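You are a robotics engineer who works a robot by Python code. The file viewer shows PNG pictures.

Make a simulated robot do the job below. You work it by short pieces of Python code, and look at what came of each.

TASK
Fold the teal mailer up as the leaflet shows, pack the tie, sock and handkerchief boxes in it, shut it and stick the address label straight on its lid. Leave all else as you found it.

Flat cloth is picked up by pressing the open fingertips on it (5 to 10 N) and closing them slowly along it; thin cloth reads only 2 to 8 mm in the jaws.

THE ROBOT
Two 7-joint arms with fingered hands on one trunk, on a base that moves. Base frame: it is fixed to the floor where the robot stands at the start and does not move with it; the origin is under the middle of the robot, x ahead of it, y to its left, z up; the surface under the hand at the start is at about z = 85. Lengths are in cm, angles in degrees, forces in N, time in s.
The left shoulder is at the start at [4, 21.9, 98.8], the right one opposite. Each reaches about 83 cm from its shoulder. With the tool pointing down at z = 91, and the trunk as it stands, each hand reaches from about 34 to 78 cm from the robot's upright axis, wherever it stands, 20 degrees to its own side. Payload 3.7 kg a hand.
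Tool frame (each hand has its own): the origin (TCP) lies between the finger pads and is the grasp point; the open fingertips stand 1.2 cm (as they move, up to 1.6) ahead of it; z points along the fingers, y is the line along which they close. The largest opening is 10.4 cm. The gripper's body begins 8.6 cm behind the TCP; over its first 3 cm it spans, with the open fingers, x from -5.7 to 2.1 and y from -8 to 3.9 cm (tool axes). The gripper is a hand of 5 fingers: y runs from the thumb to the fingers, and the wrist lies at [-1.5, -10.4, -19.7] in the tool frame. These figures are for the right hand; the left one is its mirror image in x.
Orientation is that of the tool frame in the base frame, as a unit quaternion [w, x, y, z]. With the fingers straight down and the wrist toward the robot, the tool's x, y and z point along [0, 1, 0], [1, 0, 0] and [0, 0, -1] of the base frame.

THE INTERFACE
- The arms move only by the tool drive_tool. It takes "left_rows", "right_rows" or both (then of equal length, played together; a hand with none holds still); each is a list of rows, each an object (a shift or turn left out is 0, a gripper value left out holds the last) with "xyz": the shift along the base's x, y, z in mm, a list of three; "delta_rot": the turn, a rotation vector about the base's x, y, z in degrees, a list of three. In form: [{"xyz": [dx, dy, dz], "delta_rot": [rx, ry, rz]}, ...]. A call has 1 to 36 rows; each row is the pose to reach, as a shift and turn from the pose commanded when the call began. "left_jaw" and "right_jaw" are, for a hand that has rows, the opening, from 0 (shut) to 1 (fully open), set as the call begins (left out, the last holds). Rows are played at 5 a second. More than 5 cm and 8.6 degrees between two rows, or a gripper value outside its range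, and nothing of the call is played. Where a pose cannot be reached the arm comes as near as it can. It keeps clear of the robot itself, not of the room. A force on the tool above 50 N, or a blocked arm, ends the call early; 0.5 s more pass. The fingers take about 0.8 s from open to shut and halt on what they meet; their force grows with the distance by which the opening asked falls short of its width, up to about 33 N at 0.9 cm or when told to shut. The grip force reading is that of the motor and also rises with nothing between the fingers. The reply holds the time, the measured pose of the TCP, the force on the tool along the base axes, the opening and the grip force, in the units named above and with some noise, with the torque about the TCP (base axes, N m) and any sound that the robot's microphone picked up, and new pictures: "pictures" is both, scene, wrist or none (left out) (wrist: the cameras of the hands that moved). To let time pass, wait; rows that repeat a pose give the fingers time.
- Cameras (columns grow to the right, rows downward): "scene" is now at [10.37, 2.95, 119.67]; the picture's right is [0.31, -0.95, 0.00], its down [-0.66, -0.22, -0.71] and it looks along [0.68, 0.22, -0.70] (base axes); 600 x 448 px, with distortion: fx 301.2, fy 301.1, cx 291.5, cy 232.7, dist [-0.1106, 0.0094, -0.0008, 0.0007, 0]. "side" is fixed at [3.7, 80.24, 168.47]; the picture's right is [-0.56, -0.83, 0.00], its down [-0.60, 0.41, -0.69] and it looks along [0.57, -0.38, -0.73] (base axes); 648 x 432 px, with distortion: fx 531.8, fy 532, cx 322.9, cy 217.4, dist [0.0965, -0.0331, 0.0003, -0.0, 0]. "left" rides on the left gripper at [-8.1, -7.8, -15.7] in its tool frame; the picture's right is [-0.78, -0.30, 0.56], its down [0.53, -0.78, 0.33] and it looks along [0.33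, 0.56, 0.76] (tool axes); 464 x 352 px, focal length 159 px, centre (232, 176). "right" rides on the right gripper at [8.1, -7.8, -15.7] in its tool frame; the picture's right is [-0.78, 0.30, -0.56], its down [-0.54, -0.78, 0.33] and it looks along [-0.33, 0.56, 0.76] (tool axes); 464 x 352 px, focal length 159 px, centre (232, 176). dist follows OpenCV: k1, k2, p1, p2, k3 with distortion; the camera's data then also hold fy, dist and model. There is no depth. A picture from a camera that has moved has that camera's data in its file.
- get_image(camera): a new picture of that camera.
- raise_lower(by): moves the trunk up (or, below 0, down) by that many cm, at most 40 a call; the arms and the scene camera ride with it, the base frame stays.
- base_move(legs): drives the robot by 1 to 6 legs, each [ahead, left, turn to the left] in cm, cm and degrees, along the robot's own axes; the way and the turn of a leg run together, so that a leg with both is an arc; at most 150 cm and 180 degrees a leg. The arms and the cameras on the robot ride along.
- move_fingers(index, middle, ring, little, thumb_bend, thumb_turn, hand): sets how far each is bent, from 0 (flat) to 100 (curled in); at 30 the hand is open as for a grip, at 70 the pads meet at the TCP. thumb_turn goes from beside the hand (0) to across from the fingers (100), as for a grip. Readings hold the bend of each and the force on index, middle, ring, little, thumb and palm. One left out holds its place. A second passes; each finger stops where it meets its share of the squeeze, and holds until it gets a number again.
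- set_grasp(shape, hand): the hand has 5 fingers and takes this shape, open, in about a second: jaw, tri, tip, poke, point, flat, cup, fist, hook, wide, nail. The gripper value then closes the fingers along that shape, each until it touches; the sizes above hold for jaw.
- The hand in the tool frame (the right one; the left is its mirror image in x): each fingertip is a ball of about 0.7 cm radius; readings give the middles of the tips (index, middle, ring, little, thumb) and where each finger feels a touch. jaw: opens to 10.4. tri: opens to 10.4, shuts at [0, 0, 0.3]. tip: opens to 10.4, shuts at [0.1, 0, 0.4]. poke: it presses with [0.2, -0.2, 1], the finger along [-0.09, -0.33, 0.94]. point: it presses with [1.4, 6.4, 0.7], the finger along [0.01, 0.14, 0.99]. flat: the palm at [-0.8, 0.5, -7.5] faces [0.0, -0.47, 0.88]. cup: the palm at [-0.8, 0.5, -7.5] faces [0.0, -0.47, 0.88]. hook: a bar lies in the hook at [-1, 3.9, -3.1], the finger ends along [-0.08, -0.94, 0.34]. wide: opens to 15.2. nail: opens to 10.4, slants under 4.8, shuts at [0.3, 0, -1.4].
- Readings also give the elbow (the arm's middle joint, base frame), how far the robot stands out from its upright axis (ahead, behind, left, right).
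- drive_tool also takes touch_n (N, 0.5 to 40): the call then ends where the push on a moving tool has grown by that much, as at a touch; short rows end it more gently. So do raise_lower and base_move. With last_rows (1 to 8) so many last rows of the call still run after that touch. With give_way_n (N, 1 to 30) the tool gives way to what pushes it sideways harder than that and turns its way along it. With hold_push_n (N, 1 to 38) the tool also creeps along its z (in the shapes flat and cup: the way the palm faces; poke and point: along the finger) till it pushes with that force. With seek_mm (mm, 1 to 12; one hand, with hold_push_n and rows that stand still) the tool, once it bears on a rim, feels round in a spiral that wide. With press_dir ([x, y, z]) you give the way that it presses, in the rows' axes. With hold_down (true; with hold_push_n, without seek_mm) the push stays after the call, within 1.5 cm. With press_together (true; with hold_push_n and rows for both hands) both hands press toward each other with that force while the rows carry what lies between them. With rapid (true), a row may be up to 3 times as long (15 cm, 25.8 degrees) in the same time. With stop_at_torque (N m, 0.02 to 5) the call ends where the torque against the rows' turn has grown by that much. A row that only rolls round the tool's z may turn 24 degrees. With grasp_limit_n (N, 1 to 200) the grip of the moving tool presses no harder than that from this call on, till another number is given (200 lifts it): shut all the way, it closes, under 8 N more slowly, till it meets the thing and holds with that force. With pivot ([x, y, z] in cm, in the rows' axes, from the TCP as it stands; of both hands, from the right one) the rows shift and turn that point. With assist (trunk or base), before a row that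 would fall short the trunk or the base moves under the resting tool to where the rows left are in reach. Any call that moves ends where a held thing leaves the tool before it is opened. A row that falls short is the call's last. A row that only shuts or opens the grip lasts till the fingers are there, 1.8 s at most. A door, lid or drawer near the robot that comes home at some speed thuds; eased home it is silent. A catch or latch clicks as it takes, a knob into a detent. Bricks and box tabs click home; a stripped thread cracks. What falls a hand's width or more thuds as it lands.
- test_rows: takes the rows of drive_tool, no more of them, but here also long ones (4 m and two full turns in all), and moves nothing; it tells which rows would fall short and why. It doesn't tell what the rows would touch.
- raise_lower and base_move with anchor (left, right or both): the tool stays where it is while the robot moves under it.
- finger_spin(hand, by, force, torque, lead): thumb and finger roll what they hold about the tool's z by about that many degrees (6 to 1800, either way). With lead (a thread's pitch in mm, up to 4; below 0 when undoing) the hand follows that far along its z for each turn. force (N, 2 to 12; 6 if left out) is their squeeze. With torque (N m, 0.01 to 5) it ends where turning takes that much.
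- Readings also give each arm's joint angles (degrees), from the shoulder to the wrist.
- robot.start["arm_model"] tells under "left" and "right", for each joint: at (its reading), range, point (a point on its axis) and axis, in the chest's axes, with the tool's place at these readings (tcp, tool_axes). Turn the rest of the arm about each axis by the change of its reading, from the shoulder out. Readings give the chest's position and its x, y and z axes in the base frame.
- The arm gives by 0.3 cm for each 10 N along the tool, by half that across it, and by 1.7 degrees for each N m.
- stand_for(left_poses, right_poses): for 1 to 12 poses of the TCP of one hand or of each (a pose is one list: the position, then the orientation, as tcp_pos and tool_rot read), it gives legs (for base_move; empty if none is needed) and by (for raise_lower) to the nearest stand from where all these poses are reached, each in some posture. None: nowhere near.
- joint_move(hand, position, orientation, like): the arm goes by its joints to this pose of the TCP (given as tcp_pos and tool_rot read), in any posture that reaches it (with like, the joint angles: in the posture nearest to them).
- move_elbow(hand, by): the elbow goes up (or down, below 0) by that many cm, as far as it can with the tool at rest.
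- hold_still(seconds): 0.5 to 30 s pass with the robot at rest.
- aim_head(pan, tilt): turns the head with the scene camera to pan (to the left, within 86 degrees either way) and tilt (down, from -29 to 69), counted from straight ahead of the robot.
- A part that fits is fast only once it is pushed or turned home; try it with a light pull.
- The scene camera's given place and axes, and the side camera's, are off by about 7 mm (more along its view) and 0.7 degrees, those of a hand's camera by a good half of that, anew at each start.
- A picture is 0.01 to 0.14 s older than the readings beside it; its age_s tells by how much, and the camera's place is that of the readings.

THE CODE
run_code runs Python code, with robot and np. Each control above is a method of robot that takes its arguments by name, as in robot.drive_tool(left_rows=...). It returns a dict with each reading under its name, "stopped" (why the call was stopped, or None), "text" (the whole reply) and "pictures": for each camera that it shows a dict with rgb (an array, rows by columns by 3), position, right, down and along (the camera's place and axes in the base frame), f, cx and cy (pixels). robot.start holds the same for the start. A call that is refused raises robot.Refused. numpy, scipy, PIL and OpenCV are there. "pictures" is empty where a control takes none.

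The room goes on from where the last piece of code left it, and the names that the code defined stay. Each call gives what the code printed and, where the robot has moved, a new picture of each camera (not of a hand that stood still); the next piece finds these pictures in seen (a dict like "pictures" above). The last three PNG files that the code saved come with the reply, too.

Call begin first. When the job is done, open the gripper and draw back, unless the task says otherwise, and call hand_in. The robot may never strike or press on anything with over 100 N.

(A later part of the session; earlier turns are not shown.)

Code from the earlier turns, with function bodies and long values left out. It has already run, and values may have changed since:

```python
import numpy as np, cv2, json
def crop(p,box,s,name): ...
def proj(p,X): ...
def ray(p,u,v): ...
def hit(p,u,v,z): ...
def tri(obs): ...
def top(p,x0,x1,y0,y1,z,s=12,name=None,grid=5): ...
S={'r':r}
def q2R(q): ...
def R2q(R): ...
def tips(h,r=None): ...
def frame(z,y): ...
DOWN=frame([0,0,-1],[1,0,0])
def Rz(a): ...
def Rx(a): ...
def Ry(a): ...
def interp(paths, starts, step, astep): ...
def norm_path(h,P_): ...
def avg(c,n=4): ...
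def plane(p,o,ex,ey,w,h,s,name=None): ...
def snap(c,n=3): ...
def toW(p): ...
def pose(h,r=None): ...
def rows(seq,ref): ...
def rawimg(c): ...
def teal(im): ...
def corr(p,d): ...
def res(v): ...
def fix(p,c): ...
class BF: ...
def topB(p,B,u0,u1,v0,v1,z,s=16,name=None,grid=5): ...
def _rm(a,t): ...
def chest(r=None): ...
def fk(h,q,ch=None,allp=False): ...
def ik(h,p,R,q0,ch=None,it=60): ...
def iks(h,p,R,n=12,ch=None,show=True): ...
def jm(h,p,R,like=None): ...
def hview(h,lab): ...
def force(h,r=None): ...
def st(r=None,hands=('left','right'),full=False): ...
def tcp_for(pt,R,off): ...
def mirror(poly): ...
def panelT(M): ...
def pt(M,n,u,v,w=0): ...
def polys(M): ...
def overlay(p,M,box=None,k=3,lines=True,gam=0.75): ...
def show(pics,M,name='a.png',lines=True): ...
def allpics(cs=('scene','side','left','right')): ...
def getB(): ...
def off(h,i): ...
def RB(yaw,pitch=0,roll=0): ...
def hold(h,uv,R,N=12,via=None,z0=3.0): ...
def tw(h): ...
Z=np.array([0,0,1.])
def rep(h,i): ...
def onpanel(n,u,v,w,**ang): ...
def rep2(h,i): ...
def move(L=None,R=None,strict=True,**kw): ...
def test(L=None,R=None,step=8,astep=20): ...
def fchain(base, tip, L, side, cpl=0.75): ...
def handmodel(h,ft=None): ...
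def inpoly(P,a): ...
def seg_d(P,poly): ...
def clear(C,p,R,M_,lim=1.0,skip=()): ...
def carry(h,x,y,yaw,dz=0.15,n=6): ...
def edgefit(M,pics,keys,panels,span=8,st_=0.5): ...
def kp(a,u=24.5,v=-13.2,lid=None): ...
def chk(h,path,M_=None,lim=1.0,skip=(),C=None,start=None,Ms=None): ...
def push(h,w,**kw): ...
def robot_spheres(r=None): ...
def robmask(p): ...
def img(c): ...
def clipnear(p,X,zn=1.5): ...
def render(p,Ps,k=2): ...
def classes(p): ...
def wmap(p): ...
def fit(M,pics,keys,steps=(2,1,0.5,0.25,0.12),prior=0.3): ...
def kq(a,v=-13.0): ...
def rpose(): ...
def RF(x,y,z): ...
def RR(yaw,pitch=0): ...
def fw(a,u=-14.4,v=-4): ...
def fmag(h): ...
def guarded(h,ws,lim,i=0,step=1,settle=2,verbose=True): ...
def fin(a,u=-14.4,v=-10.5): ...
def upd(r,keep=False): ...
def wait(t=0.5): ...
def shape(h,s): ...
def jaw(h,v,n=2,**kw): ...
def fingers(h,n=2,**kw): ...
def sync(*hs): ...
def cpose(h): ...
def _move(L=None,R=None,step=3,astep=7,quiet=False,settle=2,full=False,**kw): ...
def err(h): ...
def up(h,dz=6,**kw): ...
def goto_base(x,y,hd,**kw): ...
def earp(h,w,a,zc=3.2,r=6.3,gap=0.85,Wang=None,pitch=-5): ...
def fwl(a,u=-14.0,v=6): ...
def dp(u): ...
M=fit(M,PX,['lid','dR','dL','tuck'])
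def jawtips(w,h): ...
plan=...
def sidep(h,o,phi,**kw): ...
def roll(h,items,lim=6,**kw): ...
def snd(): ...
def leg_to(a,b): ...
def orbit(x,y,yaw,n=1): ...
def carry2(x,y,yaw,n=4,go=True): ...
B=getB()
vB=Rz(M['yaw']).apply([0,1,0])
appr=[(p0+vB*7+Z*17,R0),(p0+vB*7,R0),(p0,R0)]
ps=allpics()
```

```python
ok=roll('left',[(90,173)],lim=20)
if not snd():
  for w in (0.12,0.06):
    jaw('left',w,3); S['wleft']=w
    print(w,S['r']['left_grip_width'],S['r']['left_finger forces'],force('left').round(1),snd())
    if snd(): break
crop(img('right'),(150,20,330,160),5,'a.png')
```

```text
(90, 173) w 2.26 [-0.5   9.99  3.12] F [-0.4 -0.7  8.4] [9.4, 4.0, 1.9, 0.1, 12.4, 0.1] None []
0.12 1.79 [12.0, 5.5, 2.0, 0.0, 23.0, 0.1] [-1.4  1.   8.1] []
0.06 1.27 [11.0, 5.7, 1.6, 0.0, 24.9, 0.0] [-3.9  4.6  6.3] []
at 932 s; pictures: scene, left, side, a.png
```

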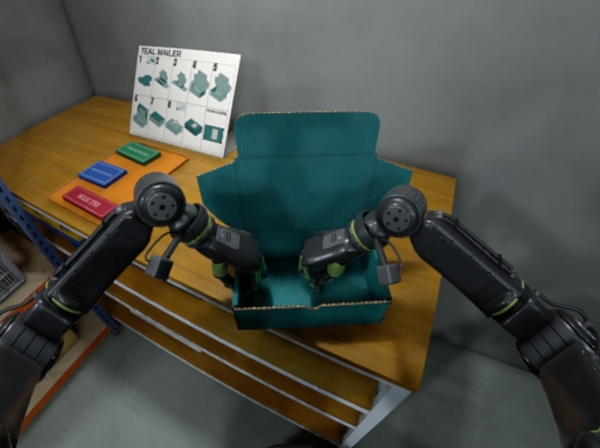

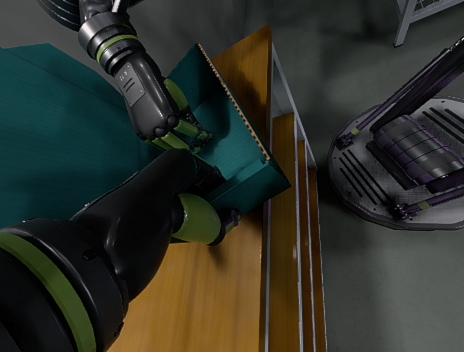

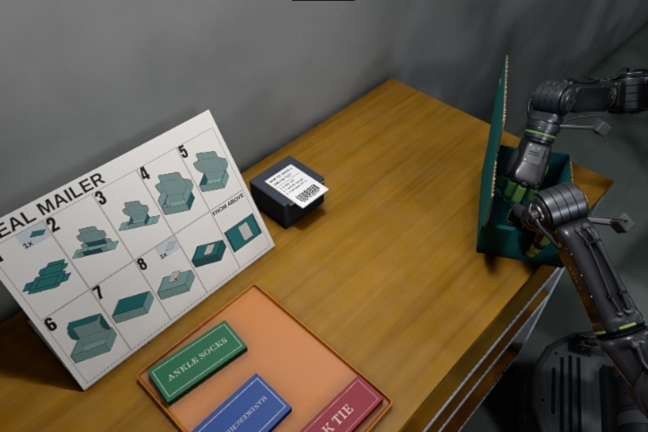

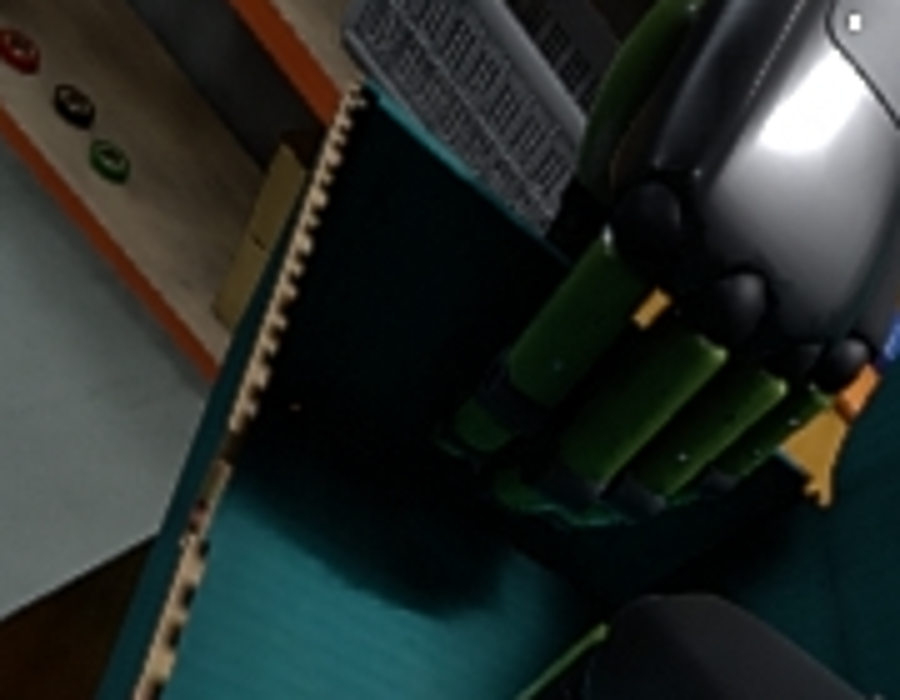

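```python
print(S['r']['text'])
def bright(p,g=0.5): 
    return (255*(p['rgb']/255.)**g).astype(np.uint8)
pr=avg('right',6); psn=avg('scene',4)
crop(bright(pr,0.45),(160,30,300,140),7,'a.png'); crop(bright(psn,0.55),(200,240,320,340),8,'b.png')
print([B.inv(t).round(2) for t in tips('left')])
```

```text
time: 931.7
left_tcp_pos: [37.35, 9.34, 88.27]
left_tool_rot: [-0.035, 0.934, 0.356, -0.01]
left_wrist_force: [-5.6, 4.2, 5.0]
left_mean force: [-4.78, 3.7, 6.27]
left_torque: [-0.02, -0.02, -0.03]
left_grip_width: 1.27
left_finger_force: 27.6
left_shape: jaw
left_bend: [70.0, 69.0, 68.0, 68.0, 66.0, 100.0]
left_finger forces: [11.0, 5.7, 1.6, 0.0, 24.9, 0.0]
left_fingertips: [[-0.49, 1.05, 0.18], [1.06, 1.07, 0.21], [2.68, 1.1, -0.12], [4.21, 1.19, -1.26], [0.04, -0.8, 0.15]]
left_touch: [[-0.5, 0.58, 0.21], [1.12, 0.68, 0.24], [2.75, 0.56, -0.12], -, [0.09, -0.25, -0.03]]
left_joint angles: [46.0, 33.3, -41.0, 107.5, 76.7, -89.2, -31.5]
left_elbow: [5.91, 21.01, 96.18]
right_tcp_pos: [48.26, -1.03, 86.23]
right_tool_rot: [0.002, -0.256, 0.967, 0.005]
right_wrist_force: [0.8, -0.9, 16.8]
right_mean force: [0.01, -0.47, 16.87]
right_still pressing with: 18
right_torque: [-0.02, 0.04, 0.0]
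right_grip_width: 0.01
right_finger_force: 32.8
right_shape: jaw
right_bend: [72.0, 71.0, 71.0, 71.0, 74.0, 100.0]
right_finger forces: [0.0, 0.0, 0.0, 0.0, 0.0, 0.0]
right_fingertips: [[0.6, -0.15, 0.17], [-1.18, 0.39, 0.22], [-2.71, 0.34, -0.01], [-4.3, 0.43, -1.34], [-0.22, 0.65, -0.21]]
right_joint angles: [49.2, 31.7, -50.3, 102.7, 75.5, -76.1, -27.6]
right_elbow: [53.39, -37.63, 97.11]
left joints allow a turn about the tool's z of: [160.0, -90.0]
trunk travel left (down, up): [-38.0, 9.1]
robot x, y, heading: [10.51, -24.13, 38.0]
stands out: [50.6, 35.8, 46.0, 44.8]
chest position: [10.22, -24.13, 114.2]
chest axes: [[0.7871, 0.6168, 0.0005], [-0.6168, 0.7871, -0.0013], [-0.0012, 0.0007, 1.0]]
head pan, tilt: [0.1, 45.1]
[array([-2.04, 11.32,  3.01]), array([-0.49, 11.3 ,  2.99]), array([ 1.13, 11.24,  3.33]), array([ 2.65, 11.07,  4.47]), array([-1.51, 13.16,  3.18])]
at 932 s; pictures: a.png, b.png
```

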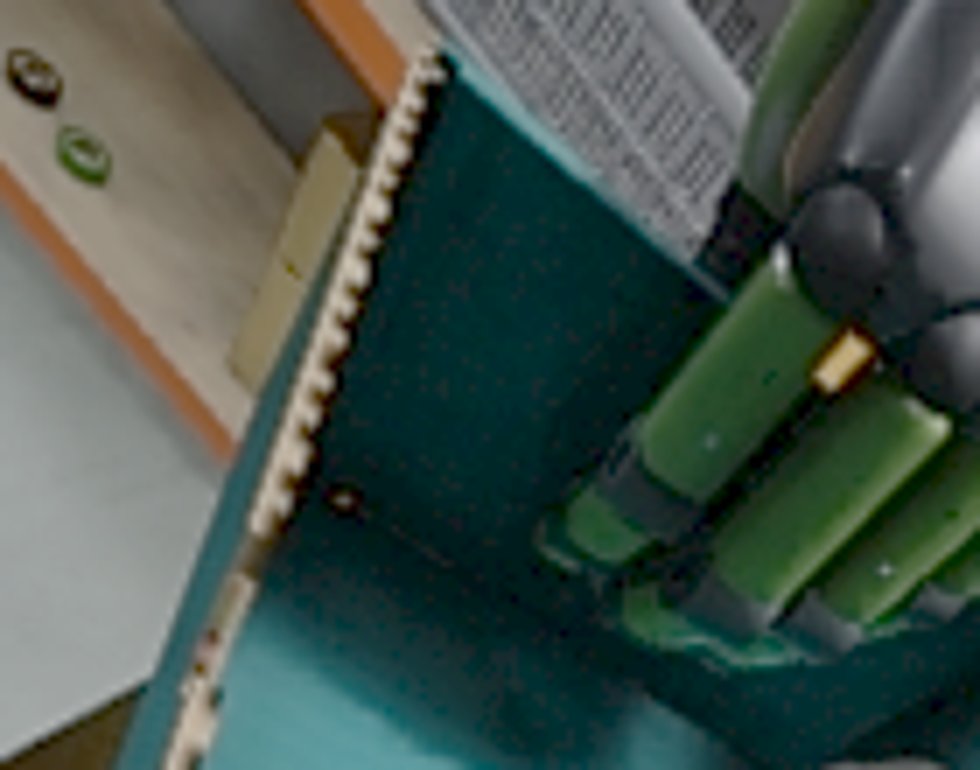

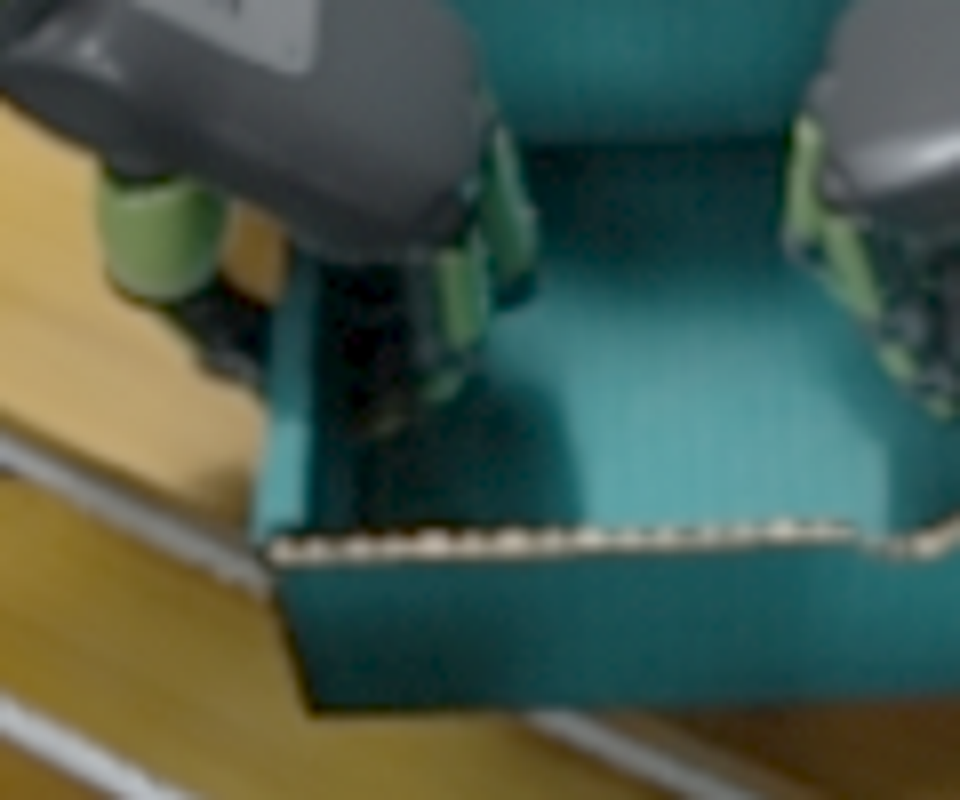

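```python
p,R=cpose('left')
for dv,dz in [(0.25,0.15),(0.5,0.25)]:
    push('left',(p+vB*dv+Z*dz,R),settle=4); print(S['r']['left_grip_width'],end=' '); rep2('left',1)
    if snd(): break
print(snd())
```

```text
1.14 [-0.51 11.29  2.98] F [-0.3  1.6  3.5] [6.8, 4.2, 1.7, 0.1, 14.0, 0.0] None []
0.98 [-0.35 11.45  3.08] F [-1.1 -2.9  3. ] [5.4, 4.9, 2.0, 0.6, 10.0, 0.0] None []
[]
at 934 s; pictures: scene, side
```

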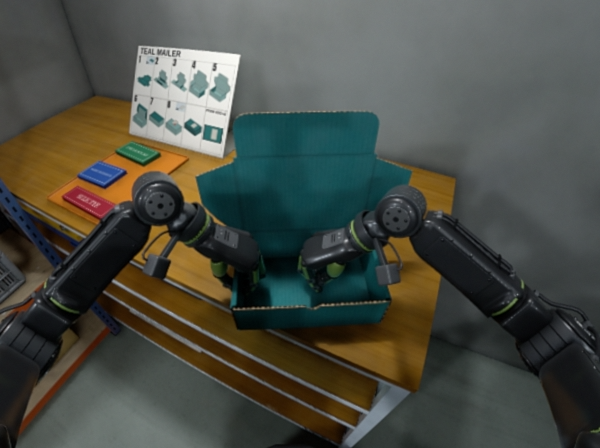

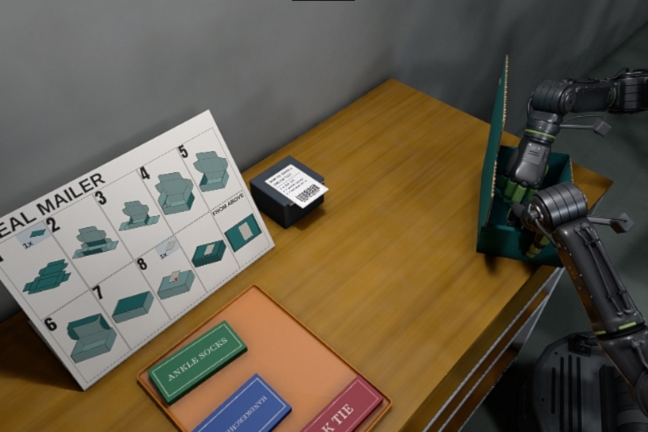

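```python
for w in (0.02,0.0):
    jaw('left',w,4); S['wleft']=w
    print(w,S['r']['left_grip_width'],end=' '); rep2('left',1)
    if snd(): break
pr=avg('right',6); crop(bright(pr,0.45),(160,30,300,140),7,'a.png')
```

```text
0.02 0.82 [-0.47 11.41  3.11] F [-1.1 -3.1  2.8] [10.7, 8.3, 2.8, 1.0, 19.2, 0.0] None []
0.0 0.74 [-0.85 11.42  3.09] F [-0.5 -4.2  2.2] [29.3, 13.8, 2.6, 2.0, 29.7, 0.0] None []
at 937 s; pictures: scene, side, a.png
```

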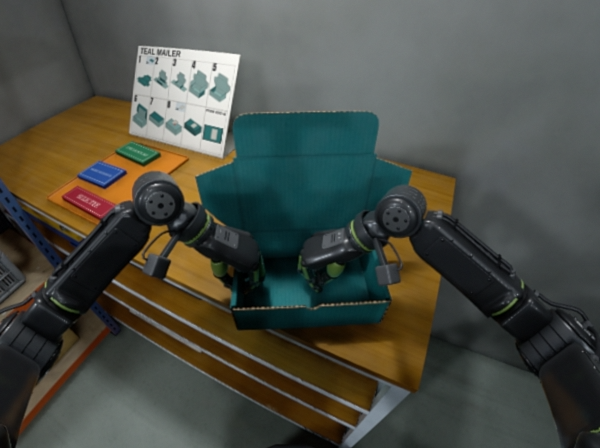

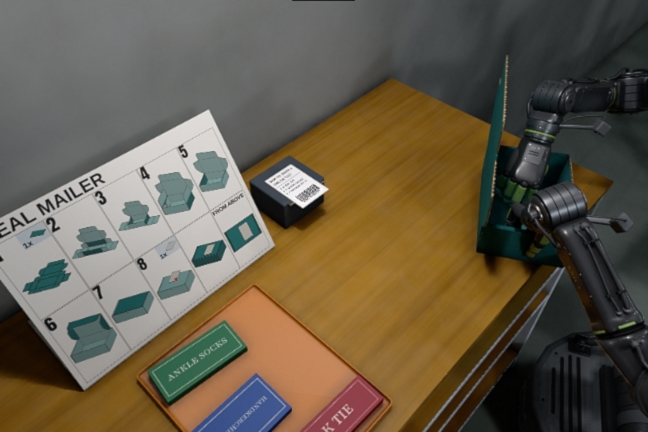

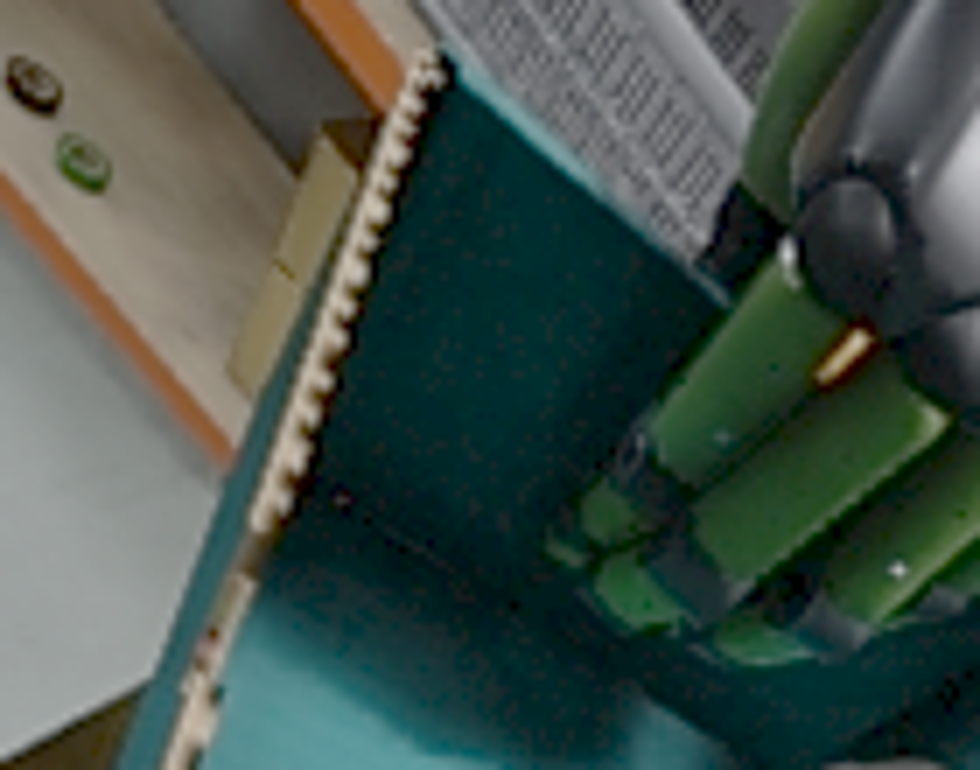

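```python
for w in (0.1,0.2,0.35):
    jaw('left',w,4); S['wleft']=w
    print(w,S['r']['left_grip_width'],end=' '); rep2('left',1)
pr=avg('right',6); crop(bright(pr,0.45),(160,30,300,140),7,'a.png')
psn=avg('scene',4); crop(bright(psn,0.55),(200,240,320,340),8,'b.png')
```

```text
0.1 1.12 [-0.31 11.11  3.01] F [-0.3 -2.1  0.2] [2.1, 0.2, 0.1, 0.3, 2.5, 0.1] None ['heard: click, click']
0.2 1.9 [-0.5  10.61  2.83] F [ 0.3 -0.1 -0. ] [0.1, 0.0, 0.0, 0.1, 0.0, 0.0] None ['heard: click, click']
0.35 3.43 [-0.5   9.82  2.73] F [0.1 0.2 0.2] [0.0, 0.0, 0.1, 0.0, 0.0, 0.0] None []
at 942 s; pictures: scene, left, side, a.png, b.png
```

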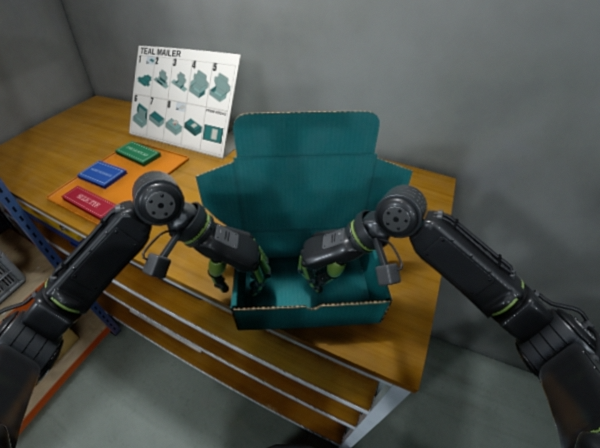

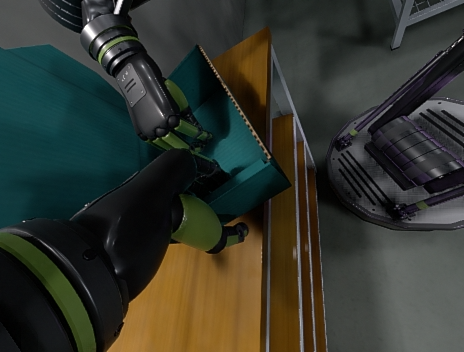

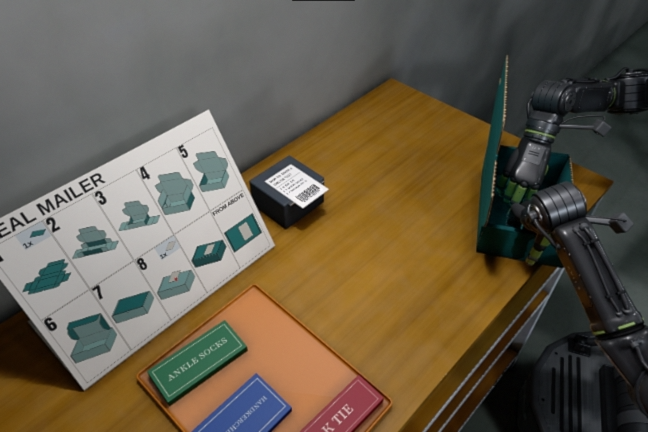

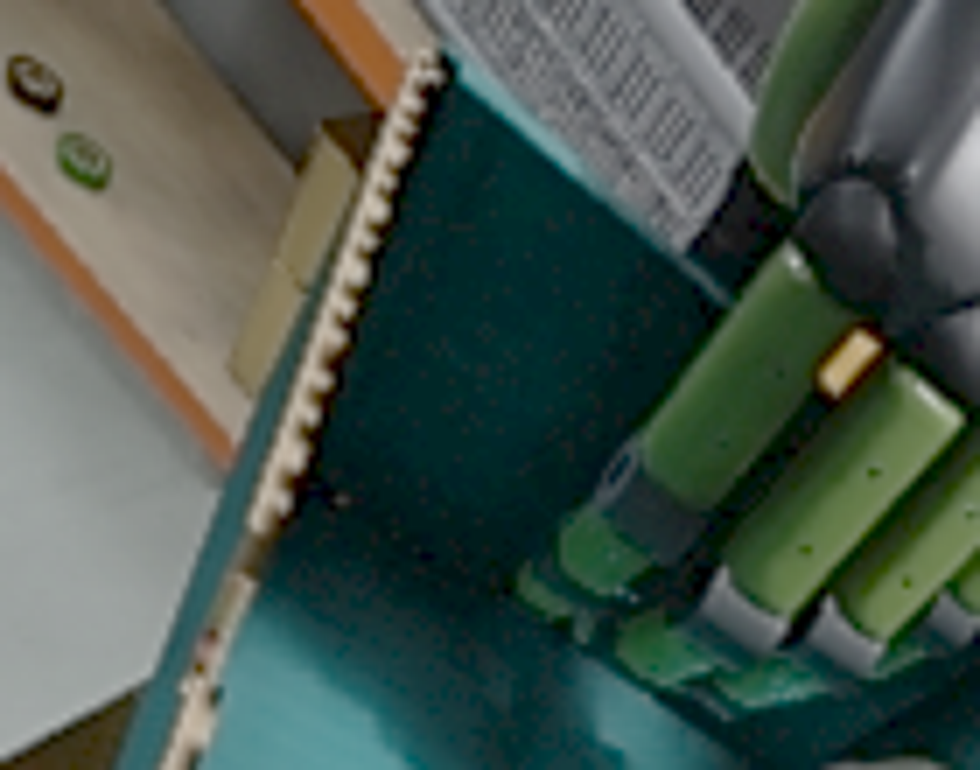

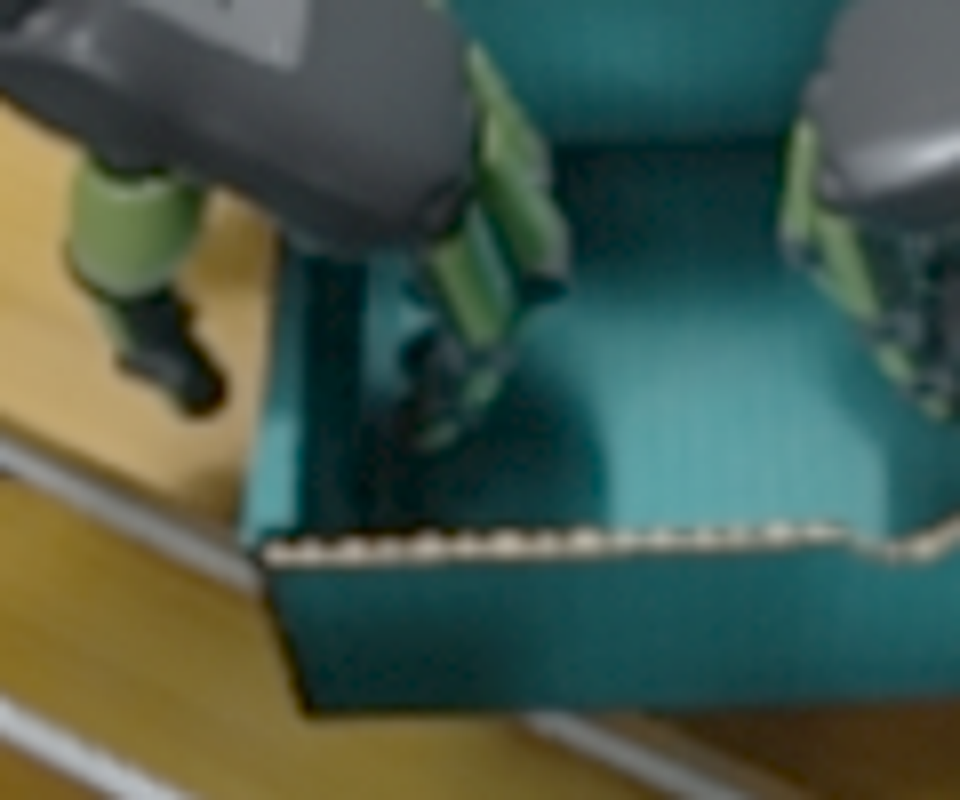

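```python
M.update(oL=90,sL=90,iL=90,eFL=90,eKL=90,eFR=90,eKR=90,F=90)
sync('right'); p,R=pose('right')
Rr=RB(90); 
move(R=[(p+Z*3,R),(B(-1.5,-6,12.5),RB(84))],step=2.5,quiet=True)
jaw('right',0.4,3)
path=[(B(-1.5,-12.35,12.5),Rr),(B(-1.5,-12.35,4.0),Rr)]
chk('right',path,lim=0.8); assert test(R=path)
move(R=path[0],quiet=True); move(R=path[1],step=1,touch_n=3)
pl,Rl=cpose('left'); print(B.inv(pl))
move(L=(B(-1.5,12.35,4.0),RB(-90)),step=1)
p=cpose('left'); q=cpose('right')
move(L=p,R=q,left_jaw=0.04,right_jaw=0.04,settle=5)
rep2('left',1); rep2('right',1)
```

```text
right p [ 50.75 -20.7   88.18] z [ 0.01 -0.01 -1.  ] y [-0.49  0.87 -0.01] F [ 0.1  0.3 -0. ] w 3.89 ff [0.0, 0.0, 0.1, 0.1, 0.1, 0.0]
[-1.5  12.56  3.34]
left p [38.61  1.07 89.12] z [ 0.  0. -1.] y [ 0.49 -0.87  0.  ] F [ 0.2 -0.2  0.4] w 3.44 ff [0.1, 0.0, 0.0, 0.1, 0.1, 0.0]
  > left_touch: [[-0.63, 0.55, 0.23], [1.1, 0.53, 0.34], [2.72, 0.47, 0.11], [4.16, 0.44, -1.16], [-0.09, -0.46, 0.18]]
  > right_touch: [[0.55, 0.4, 0.46], [-1.08, 0.42, 0.31], [-2.8, 0.54, -0.04], [-4.26, 0.49, -1.27], [-0.04, -0.55, 0.17]]
left p [38.63  1.05 89.1 ] z [ 0.  0. -1.] y [ 0.49 -0.87  0.  ] F [ 0.2 -0.3  0.1] w 0.91 ff [6.3, 3.0, 3.8, 0.8, 12.1, 0.1]
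right p [ 50.74 -20.67  88.19] z [ 0.01 -0.01 -1.  ] y [-0.49  0.87 -0.01] F [-0.3  0.6 -0.2] w 0.78 ff [5.5, 1.6, 2.1, 2.2, 9.8, 0.0]
[-0.37 11.15  3.84] F [ 0.  -0.4  0.1] [6.3, 3.0, 3.8, 0.8, 12.1, 0.1] None []
[ -0.52 -11.55   2.85] F [-0.   0.7 -0.2] [5.5, 1.6, 2.1, 2.2, 9.8, 0.0] None []
at 955 s; pictures: scene, right, left, side
```

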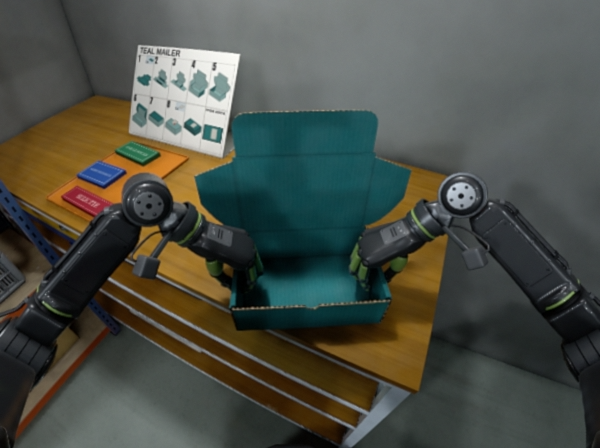

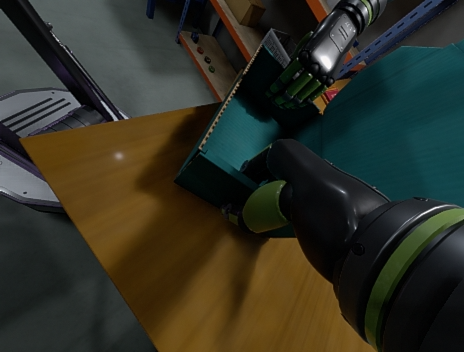

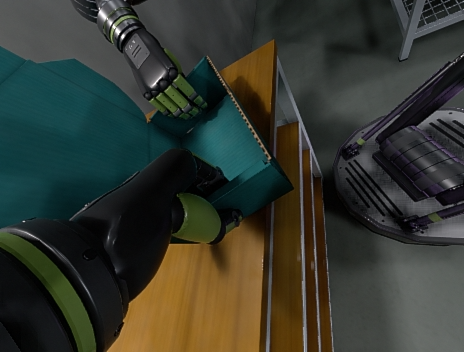

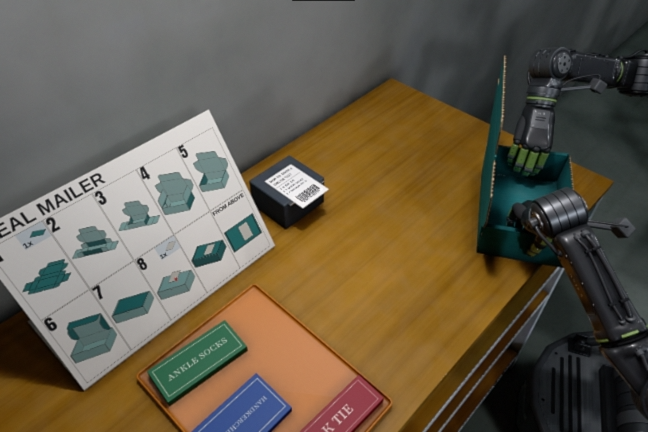

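```python
sync('left'); sync('right')
pl,Rl=cpose('left'); pr,Rr=cpose('right')
move(L=(pl+Z*0.2,Rl),R=(pr+Z*0.2,Rr),settle=3)
orbit(52,-5,0,n=3)
ps=allpics(); M2=fit(M,ps[:2],['x','y','yaw','lid']); show(ps,M2,'a.png'); print(M)
```

```text
> left_touch: [[-0.68, 0.52, 0.23], [1.01, 0.46, 0.33], [2.81, 0.54, -0.03], [4.12, 0.49, -1.28], [0.06, -0.38, 0.18]]
  > right_touch: [[0.54, 0.58, 0.45], [-1.05, 0.45, 0.21], [-2.73, 0.48, -0.04], [-4.29, 0.46, -1.15], [-0.01, -0.48, 0.17]]
left p [38.45  1.24 89.15] z [-0.  0. -1.] y [ 0.49 -0.87 -0.  ] F [ 0.9 -2.1 -0.3] w 0.84 ff [5.1, 3.3, 2.9, 2.0, 10.8, 0.1]
right p [ 50.75 -20.76  88.32] z [ 0.01 -0.01 -1.  ] y [-0.49  0.87 -0.01] F [-1.6  2.6  0.4] w 0.74 ff [6.0, 1.7, 2.4, 2.3, 9.8, 0.0]
[[ 2.8  8.  -9.8]
 [ 2.6  8.4 -9.8]
 [ 2.5  8.8 -9.8]] aim [ 8.1  0.3 -3.8]
base [ 8.1  0.1 -3.9] None
  > left_touch: [[-0.6, 0.41, 0.43], [1.11, 0.5, 0.3], [2.76, 0.49, -0.11], [4.29, 0.41, -1.16], [-0.03, -0.4, 0.21]]
  > right_touch: [[0.49, 0.34, 0.43], [-1.11, 0.52, 0.3], [-2.71, 0.59, 0.03], [-4.28, 0.58, -1.19], [-0.02, -0.53, 0.24]]
left p [50.62  7.33 89.18] z [-0. -0. -1.] y [-0.01 -1.    0.  ] F [-0.  -2.4 -1. ] w 0.73 ff [4.7, 3.8, 2.1, 1.7, 10.1, 0.0]
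right p [ 50.5  -17.67  88.37] z [ 0.   -0.01 -1.  ] y [-0.    1.   -0.01] F [ 0.5  2.1 -0.9] w 0.73 ff [6.0, 1.5, 2.2, 2.3, 9.8, 0.1]
{'x': 52.4, 'y': -5.4, 'yaw': 0.5, 'lid': -5.5}
{'x': np.float64(51.964430221674476), 'y': np.float64(-5.268757680590089), 'yaw': np.float64(-0.1000000000000032), 'F': 90, 'K': 89, 'lid': -6.5, 'dR': -1.9999999999999996, 'dL': -2.4800000000000004, 'tuck': 6.720000000000004, 'eFR': 90, 'eFL': 90, 'eKR': 90, 'eKL': 90, 'sy': 0.15, 'oL': 90, 'oR': 90, 'sR': 90, 'iR': 90, 'sL': 90, 'iL': 90}
at 963 s; pictures: scene, right, left, side, a.png
```

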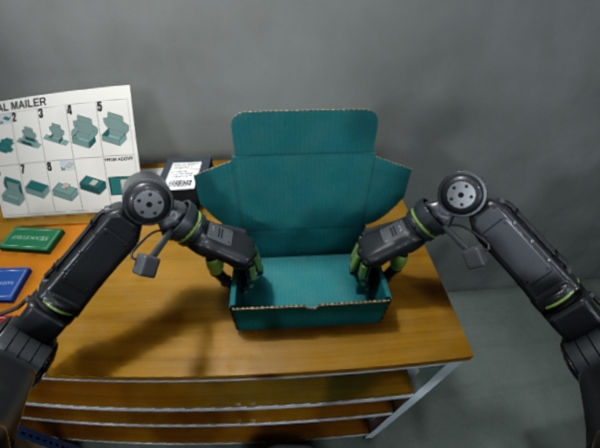

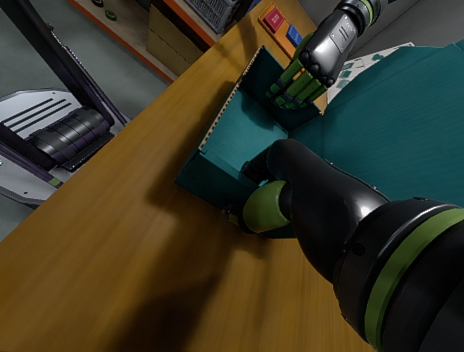

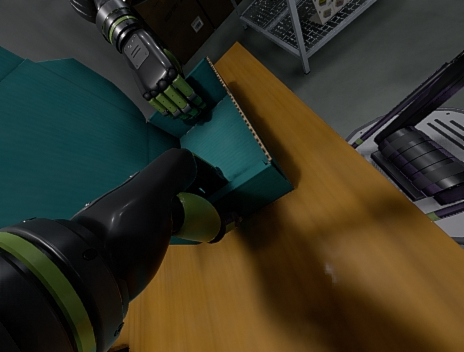

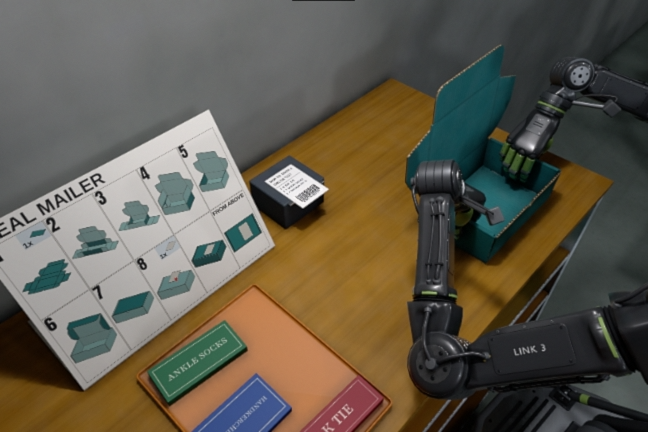

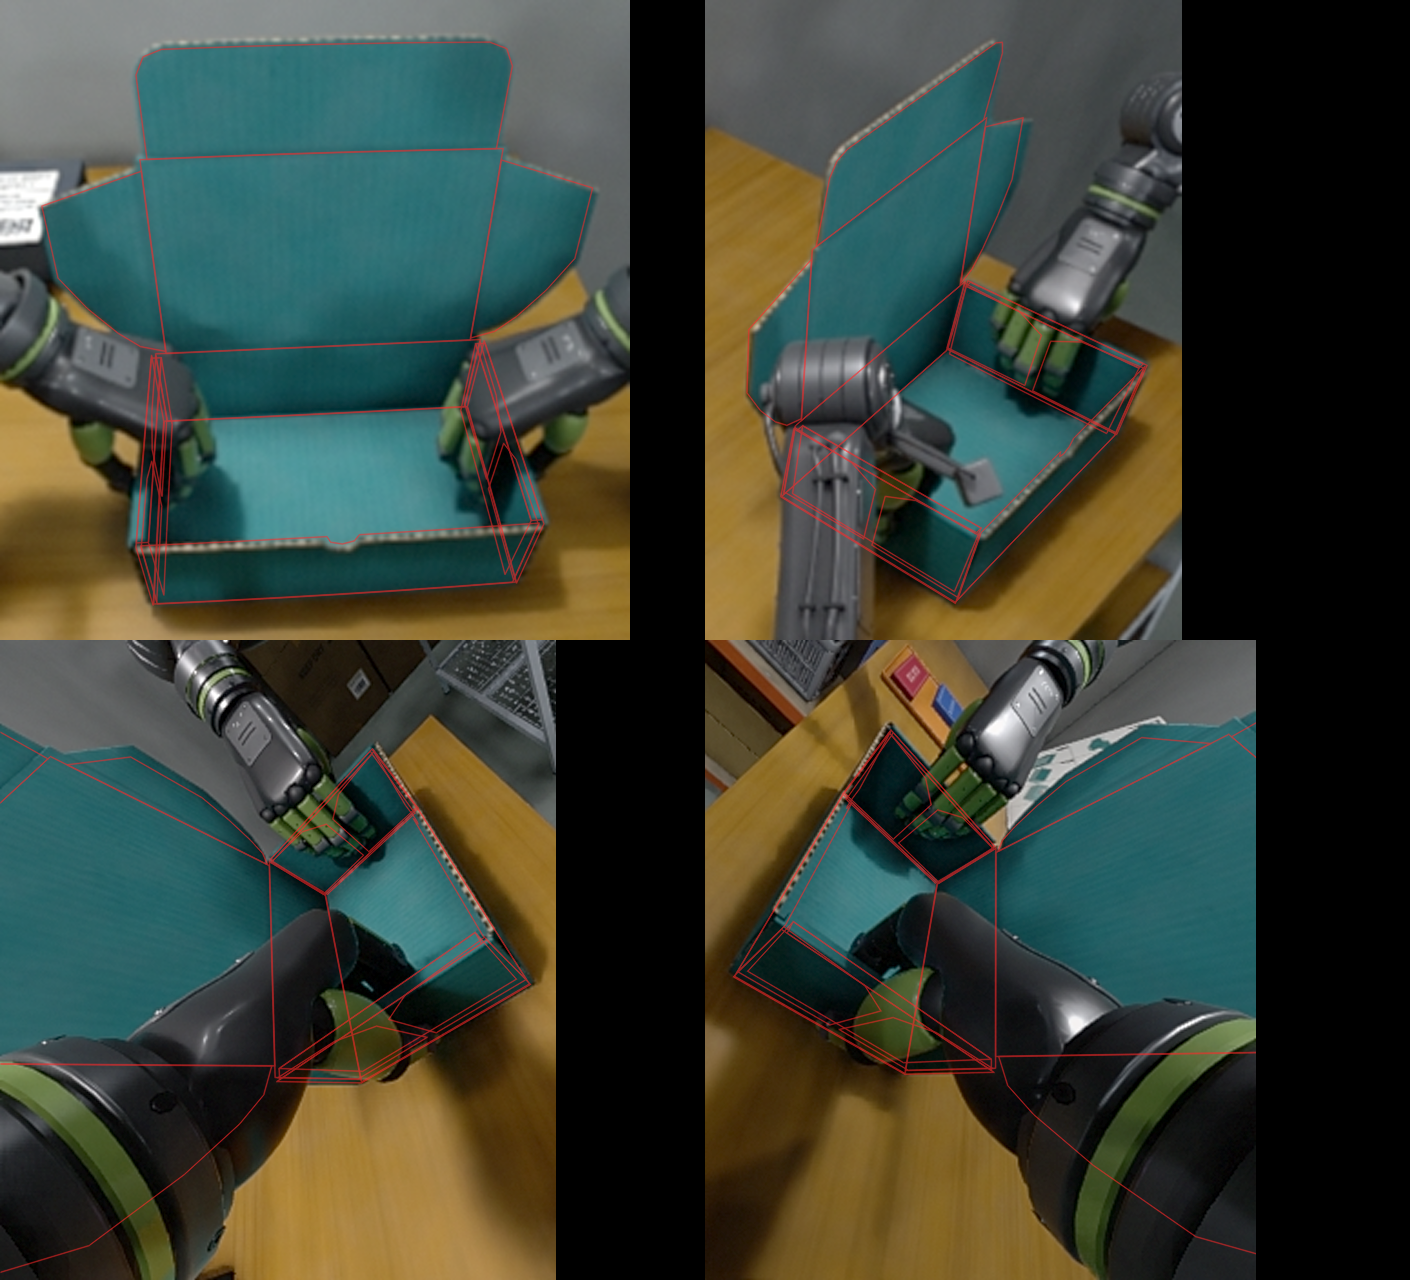

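```python
M.update(M2); B=getB(); uB=Rz(M['yaw']).apply([1,0,0]); vB=Rz(M['yaw']).apply([0,1,0])
pl,Rl=cpose('left'); pr,Rr=cpose('right')
move(L=(pl-Z*0.2-vB*0.1,Rl),R=(pr-Z*0.2+vB*0.1,Rr),settle=3,quiet=True)
pl,Rl=cpose('left'); pr,Rr=cpose('right')
move(L=(pl,Rl),R=(pr,Rr),left_jaw=0.4,right_jaw=0.4,settle=4,quiet=True); print(snd())
pathL=[(pl+Z*10,Rl),(pl+Z*14+vB*6-uB*3,RB(-70))]; pathR=[(pr+Z*10,Rr),(pr+Z*14-vB*6-uB*3,RB(70))]
assert test(L=pathL,R=pathR)
move(L=pathL,R=pathR,step=2.5,full=True)
ps=[avg(c,3) for c in ('scene','side','left','right')]; M2=fit(M,ps,['x','y','yaw','lid','tuck','dL','dR','sx','sy']); show(ps,M2,'a.png',lines=False); M.update(M2)
```

```text
[]
left p [ 47.52  13.04 103.02] z [ 0.  0. -1.] y [ 0.35 -0.94  0.  ] F [-0.3  0.2  0. ] w 4.11 ff [0.1, 0.0, 0.0, 0.1, 0.0, 0.1]
   j [55.5, 45.0, -26.0, 122.9, 88.8, -96.7, -1.8] elb [ 35.  42. 103.] bend [54.0, 55.0, 55.0, 54.0, 55.0, 100.0] tips [[47.9, 10.2, 102.7], [49.5, 10.9, 102.6], [51.1, 11.4, 103.0], [52.5, 11.8, 104.2], [46.5, 15.7, 102.7]]
right p [ 47.44 -23.83 102.14] z [ 0. -0. -1.] y [0.34 0.94 0.  ] F [ 0.  -0.2 -0.2] w 4.29 ff [0.0, 0.0, 0.0, 0.0, 0.0, 0.1]
   j [57.1, 54.8, -30.4, 111.9, 99.6, -91.9, -23.5] elb [ 26. -48. 105.] bend [54.0, 54.0, 54.0, 54.0, 53.0, 100.0] tips [[48.0, -21.1, 101.9], [49.4, -21.6, 101.8], [51.0, -22.0, 102.1], [52.4, -22.4, 103.3], [46.4, -26.6, 101.8]]
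{'x': 52.4, 'y': -5.3, 'yaw': 0.4, 'lid': -4.5, 'tuck': 5.4, 'dL': 1.5, 'dR': 3.6, 'sx': 0.1, 'sy': 0.0}
at 969 s; pictures: scene, right, left, side, a.png
```

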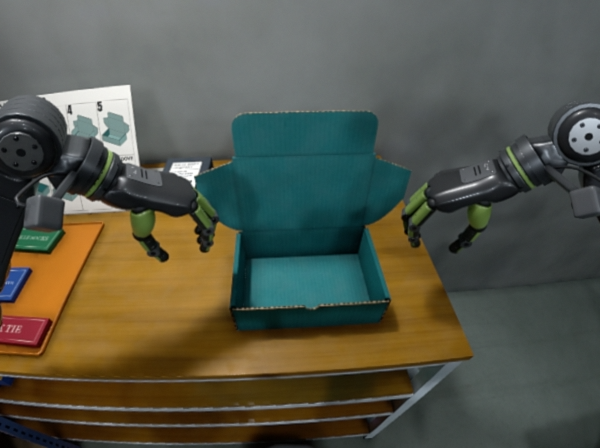

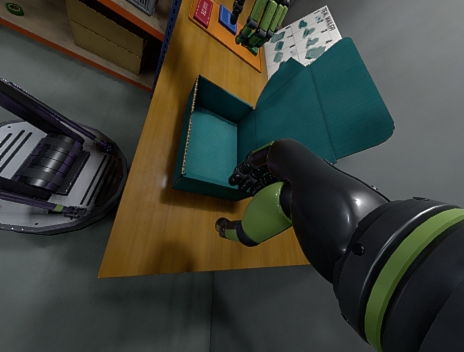

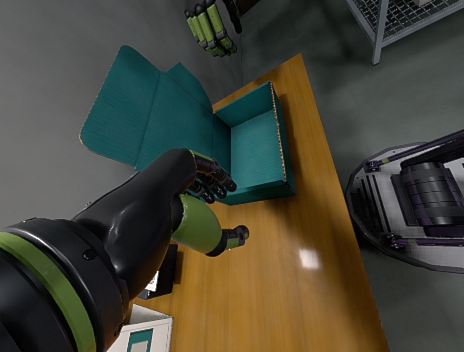

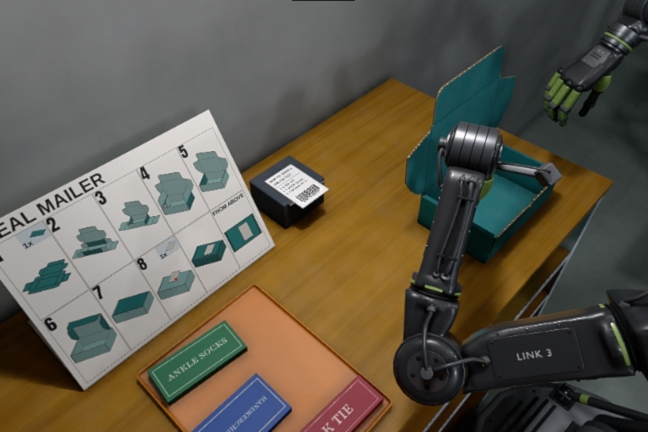

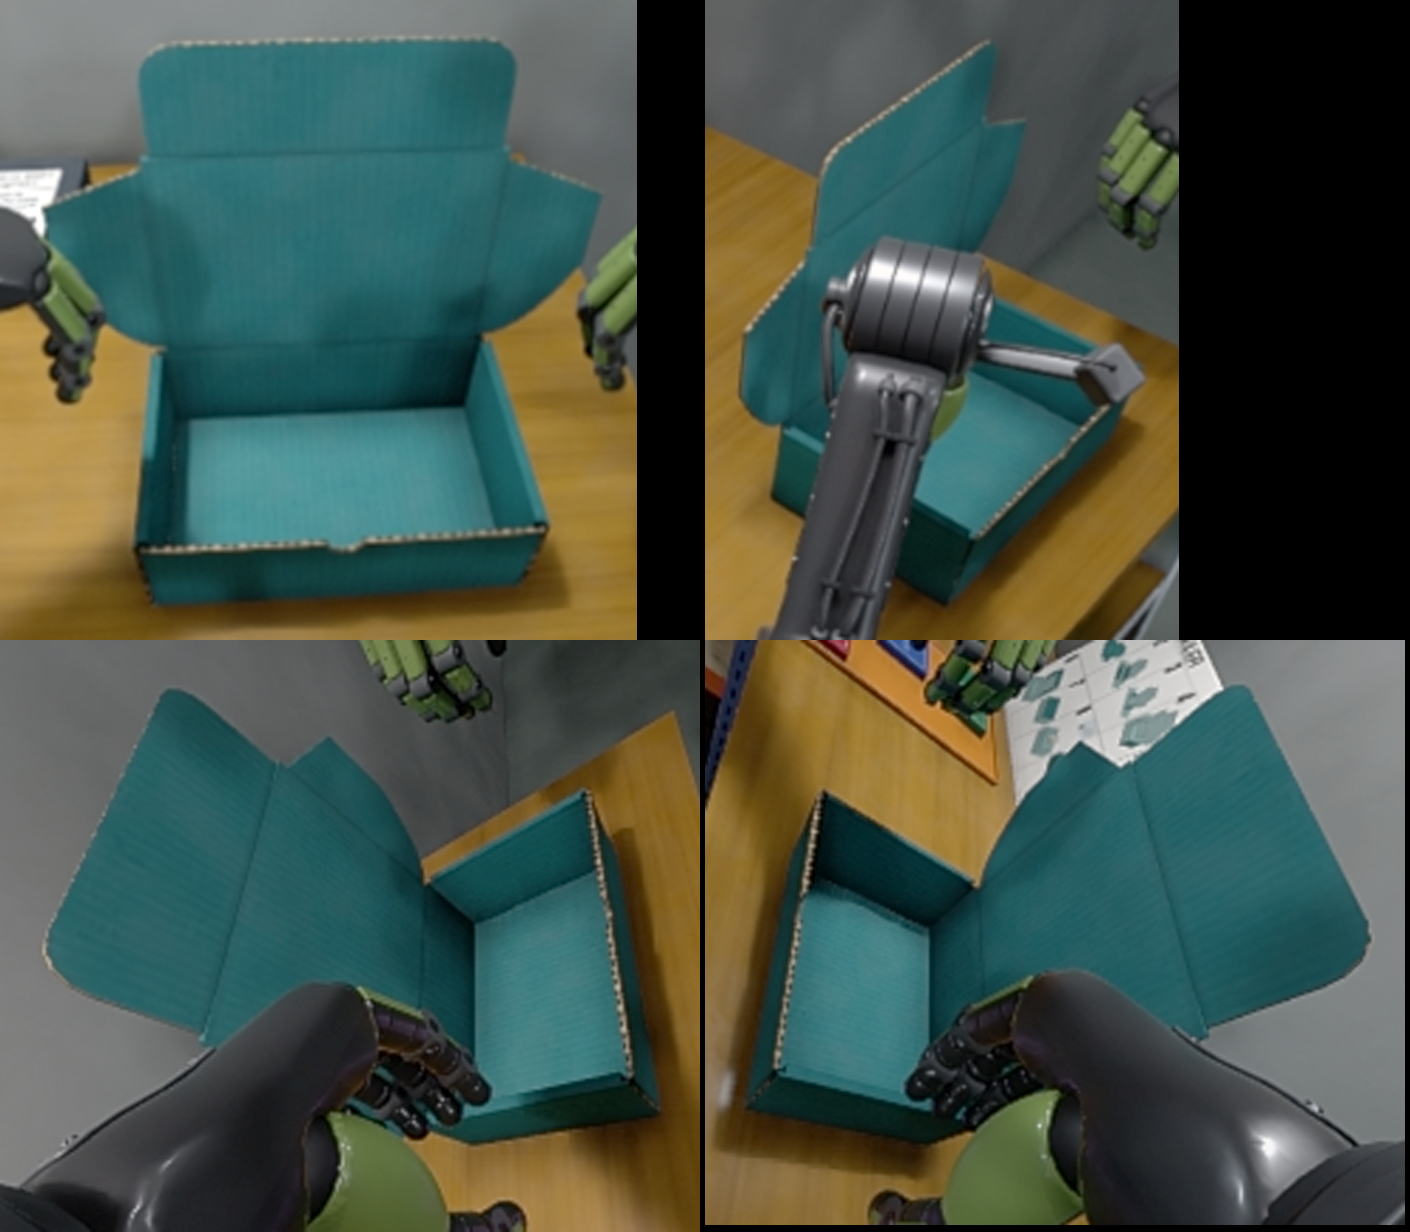

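```python
pathL=[(np.array([44,18,108.]),Rz(-35)*DOWN)]; pathR=[(np.array([42,-22,108.]),Rz(35)*DOWN)]
assert test(L=pathL,R=pathR)
move(L=pathL,R=pathR,full=True)
print(S['r']['stands out'])
r=upd(robot.aim_head(pan=45,tilt=42)); TR=[avg('scene',4),avg('side',4)]
crop(TR[0],(100,80,500,400),3,'a.png')
```

```text
left p [ 43.94  18.11 107.95] z [ 0. -0. -1.] y [ 0.82 -0.57  0.  ] F [-0.3  0.4 -0. ] w 4.11 ff [0.0, 0.0, 0.0, 0.0, 0.0, 0.1]
   j [66.4, 59.6, -26.1, 136.4, 88.8, -99.5, 36.4] elb [ 31.  48. 109.] bend [54.0, 55.0, 55.0, 54.0, 55.0, 100.0] tips [[45.9, 15.9, 107.6], [46.9, 17.4, 107.6], [47.8, 18.8, 108.0], [48.8, 19.9, 109.2], [41.6, 19.7, 107.6]]
right p [ 42.03 -22.15 107.85] z [ 0. -0. -1.] y [0.82 0.57 0.  ] F [-0.3 -0.1 -0.2] w 4.29 ff [0.1, 0.1, 0.1, 0.0, 0.0, 0.2]
   j [66.9, 60.8, -28.9, 132.8, 91.4, -94.7, 27.1] elb [ 24. -50. 110.] bend [54.0, 54.0, 54.0, 54.0, 53.0, 100.0] tips [[44.1, -20.2, 107.6], [44.9, -21.5, 107.5], [46.0, -22.7, 107.8], [46.9, -23.9, 109.0], [39.6, -23.8, 107.5]]
[42.5, 35.6, 56.5, 56.9]
at 973 s; pictures: scene, right, left, side, a.png
```

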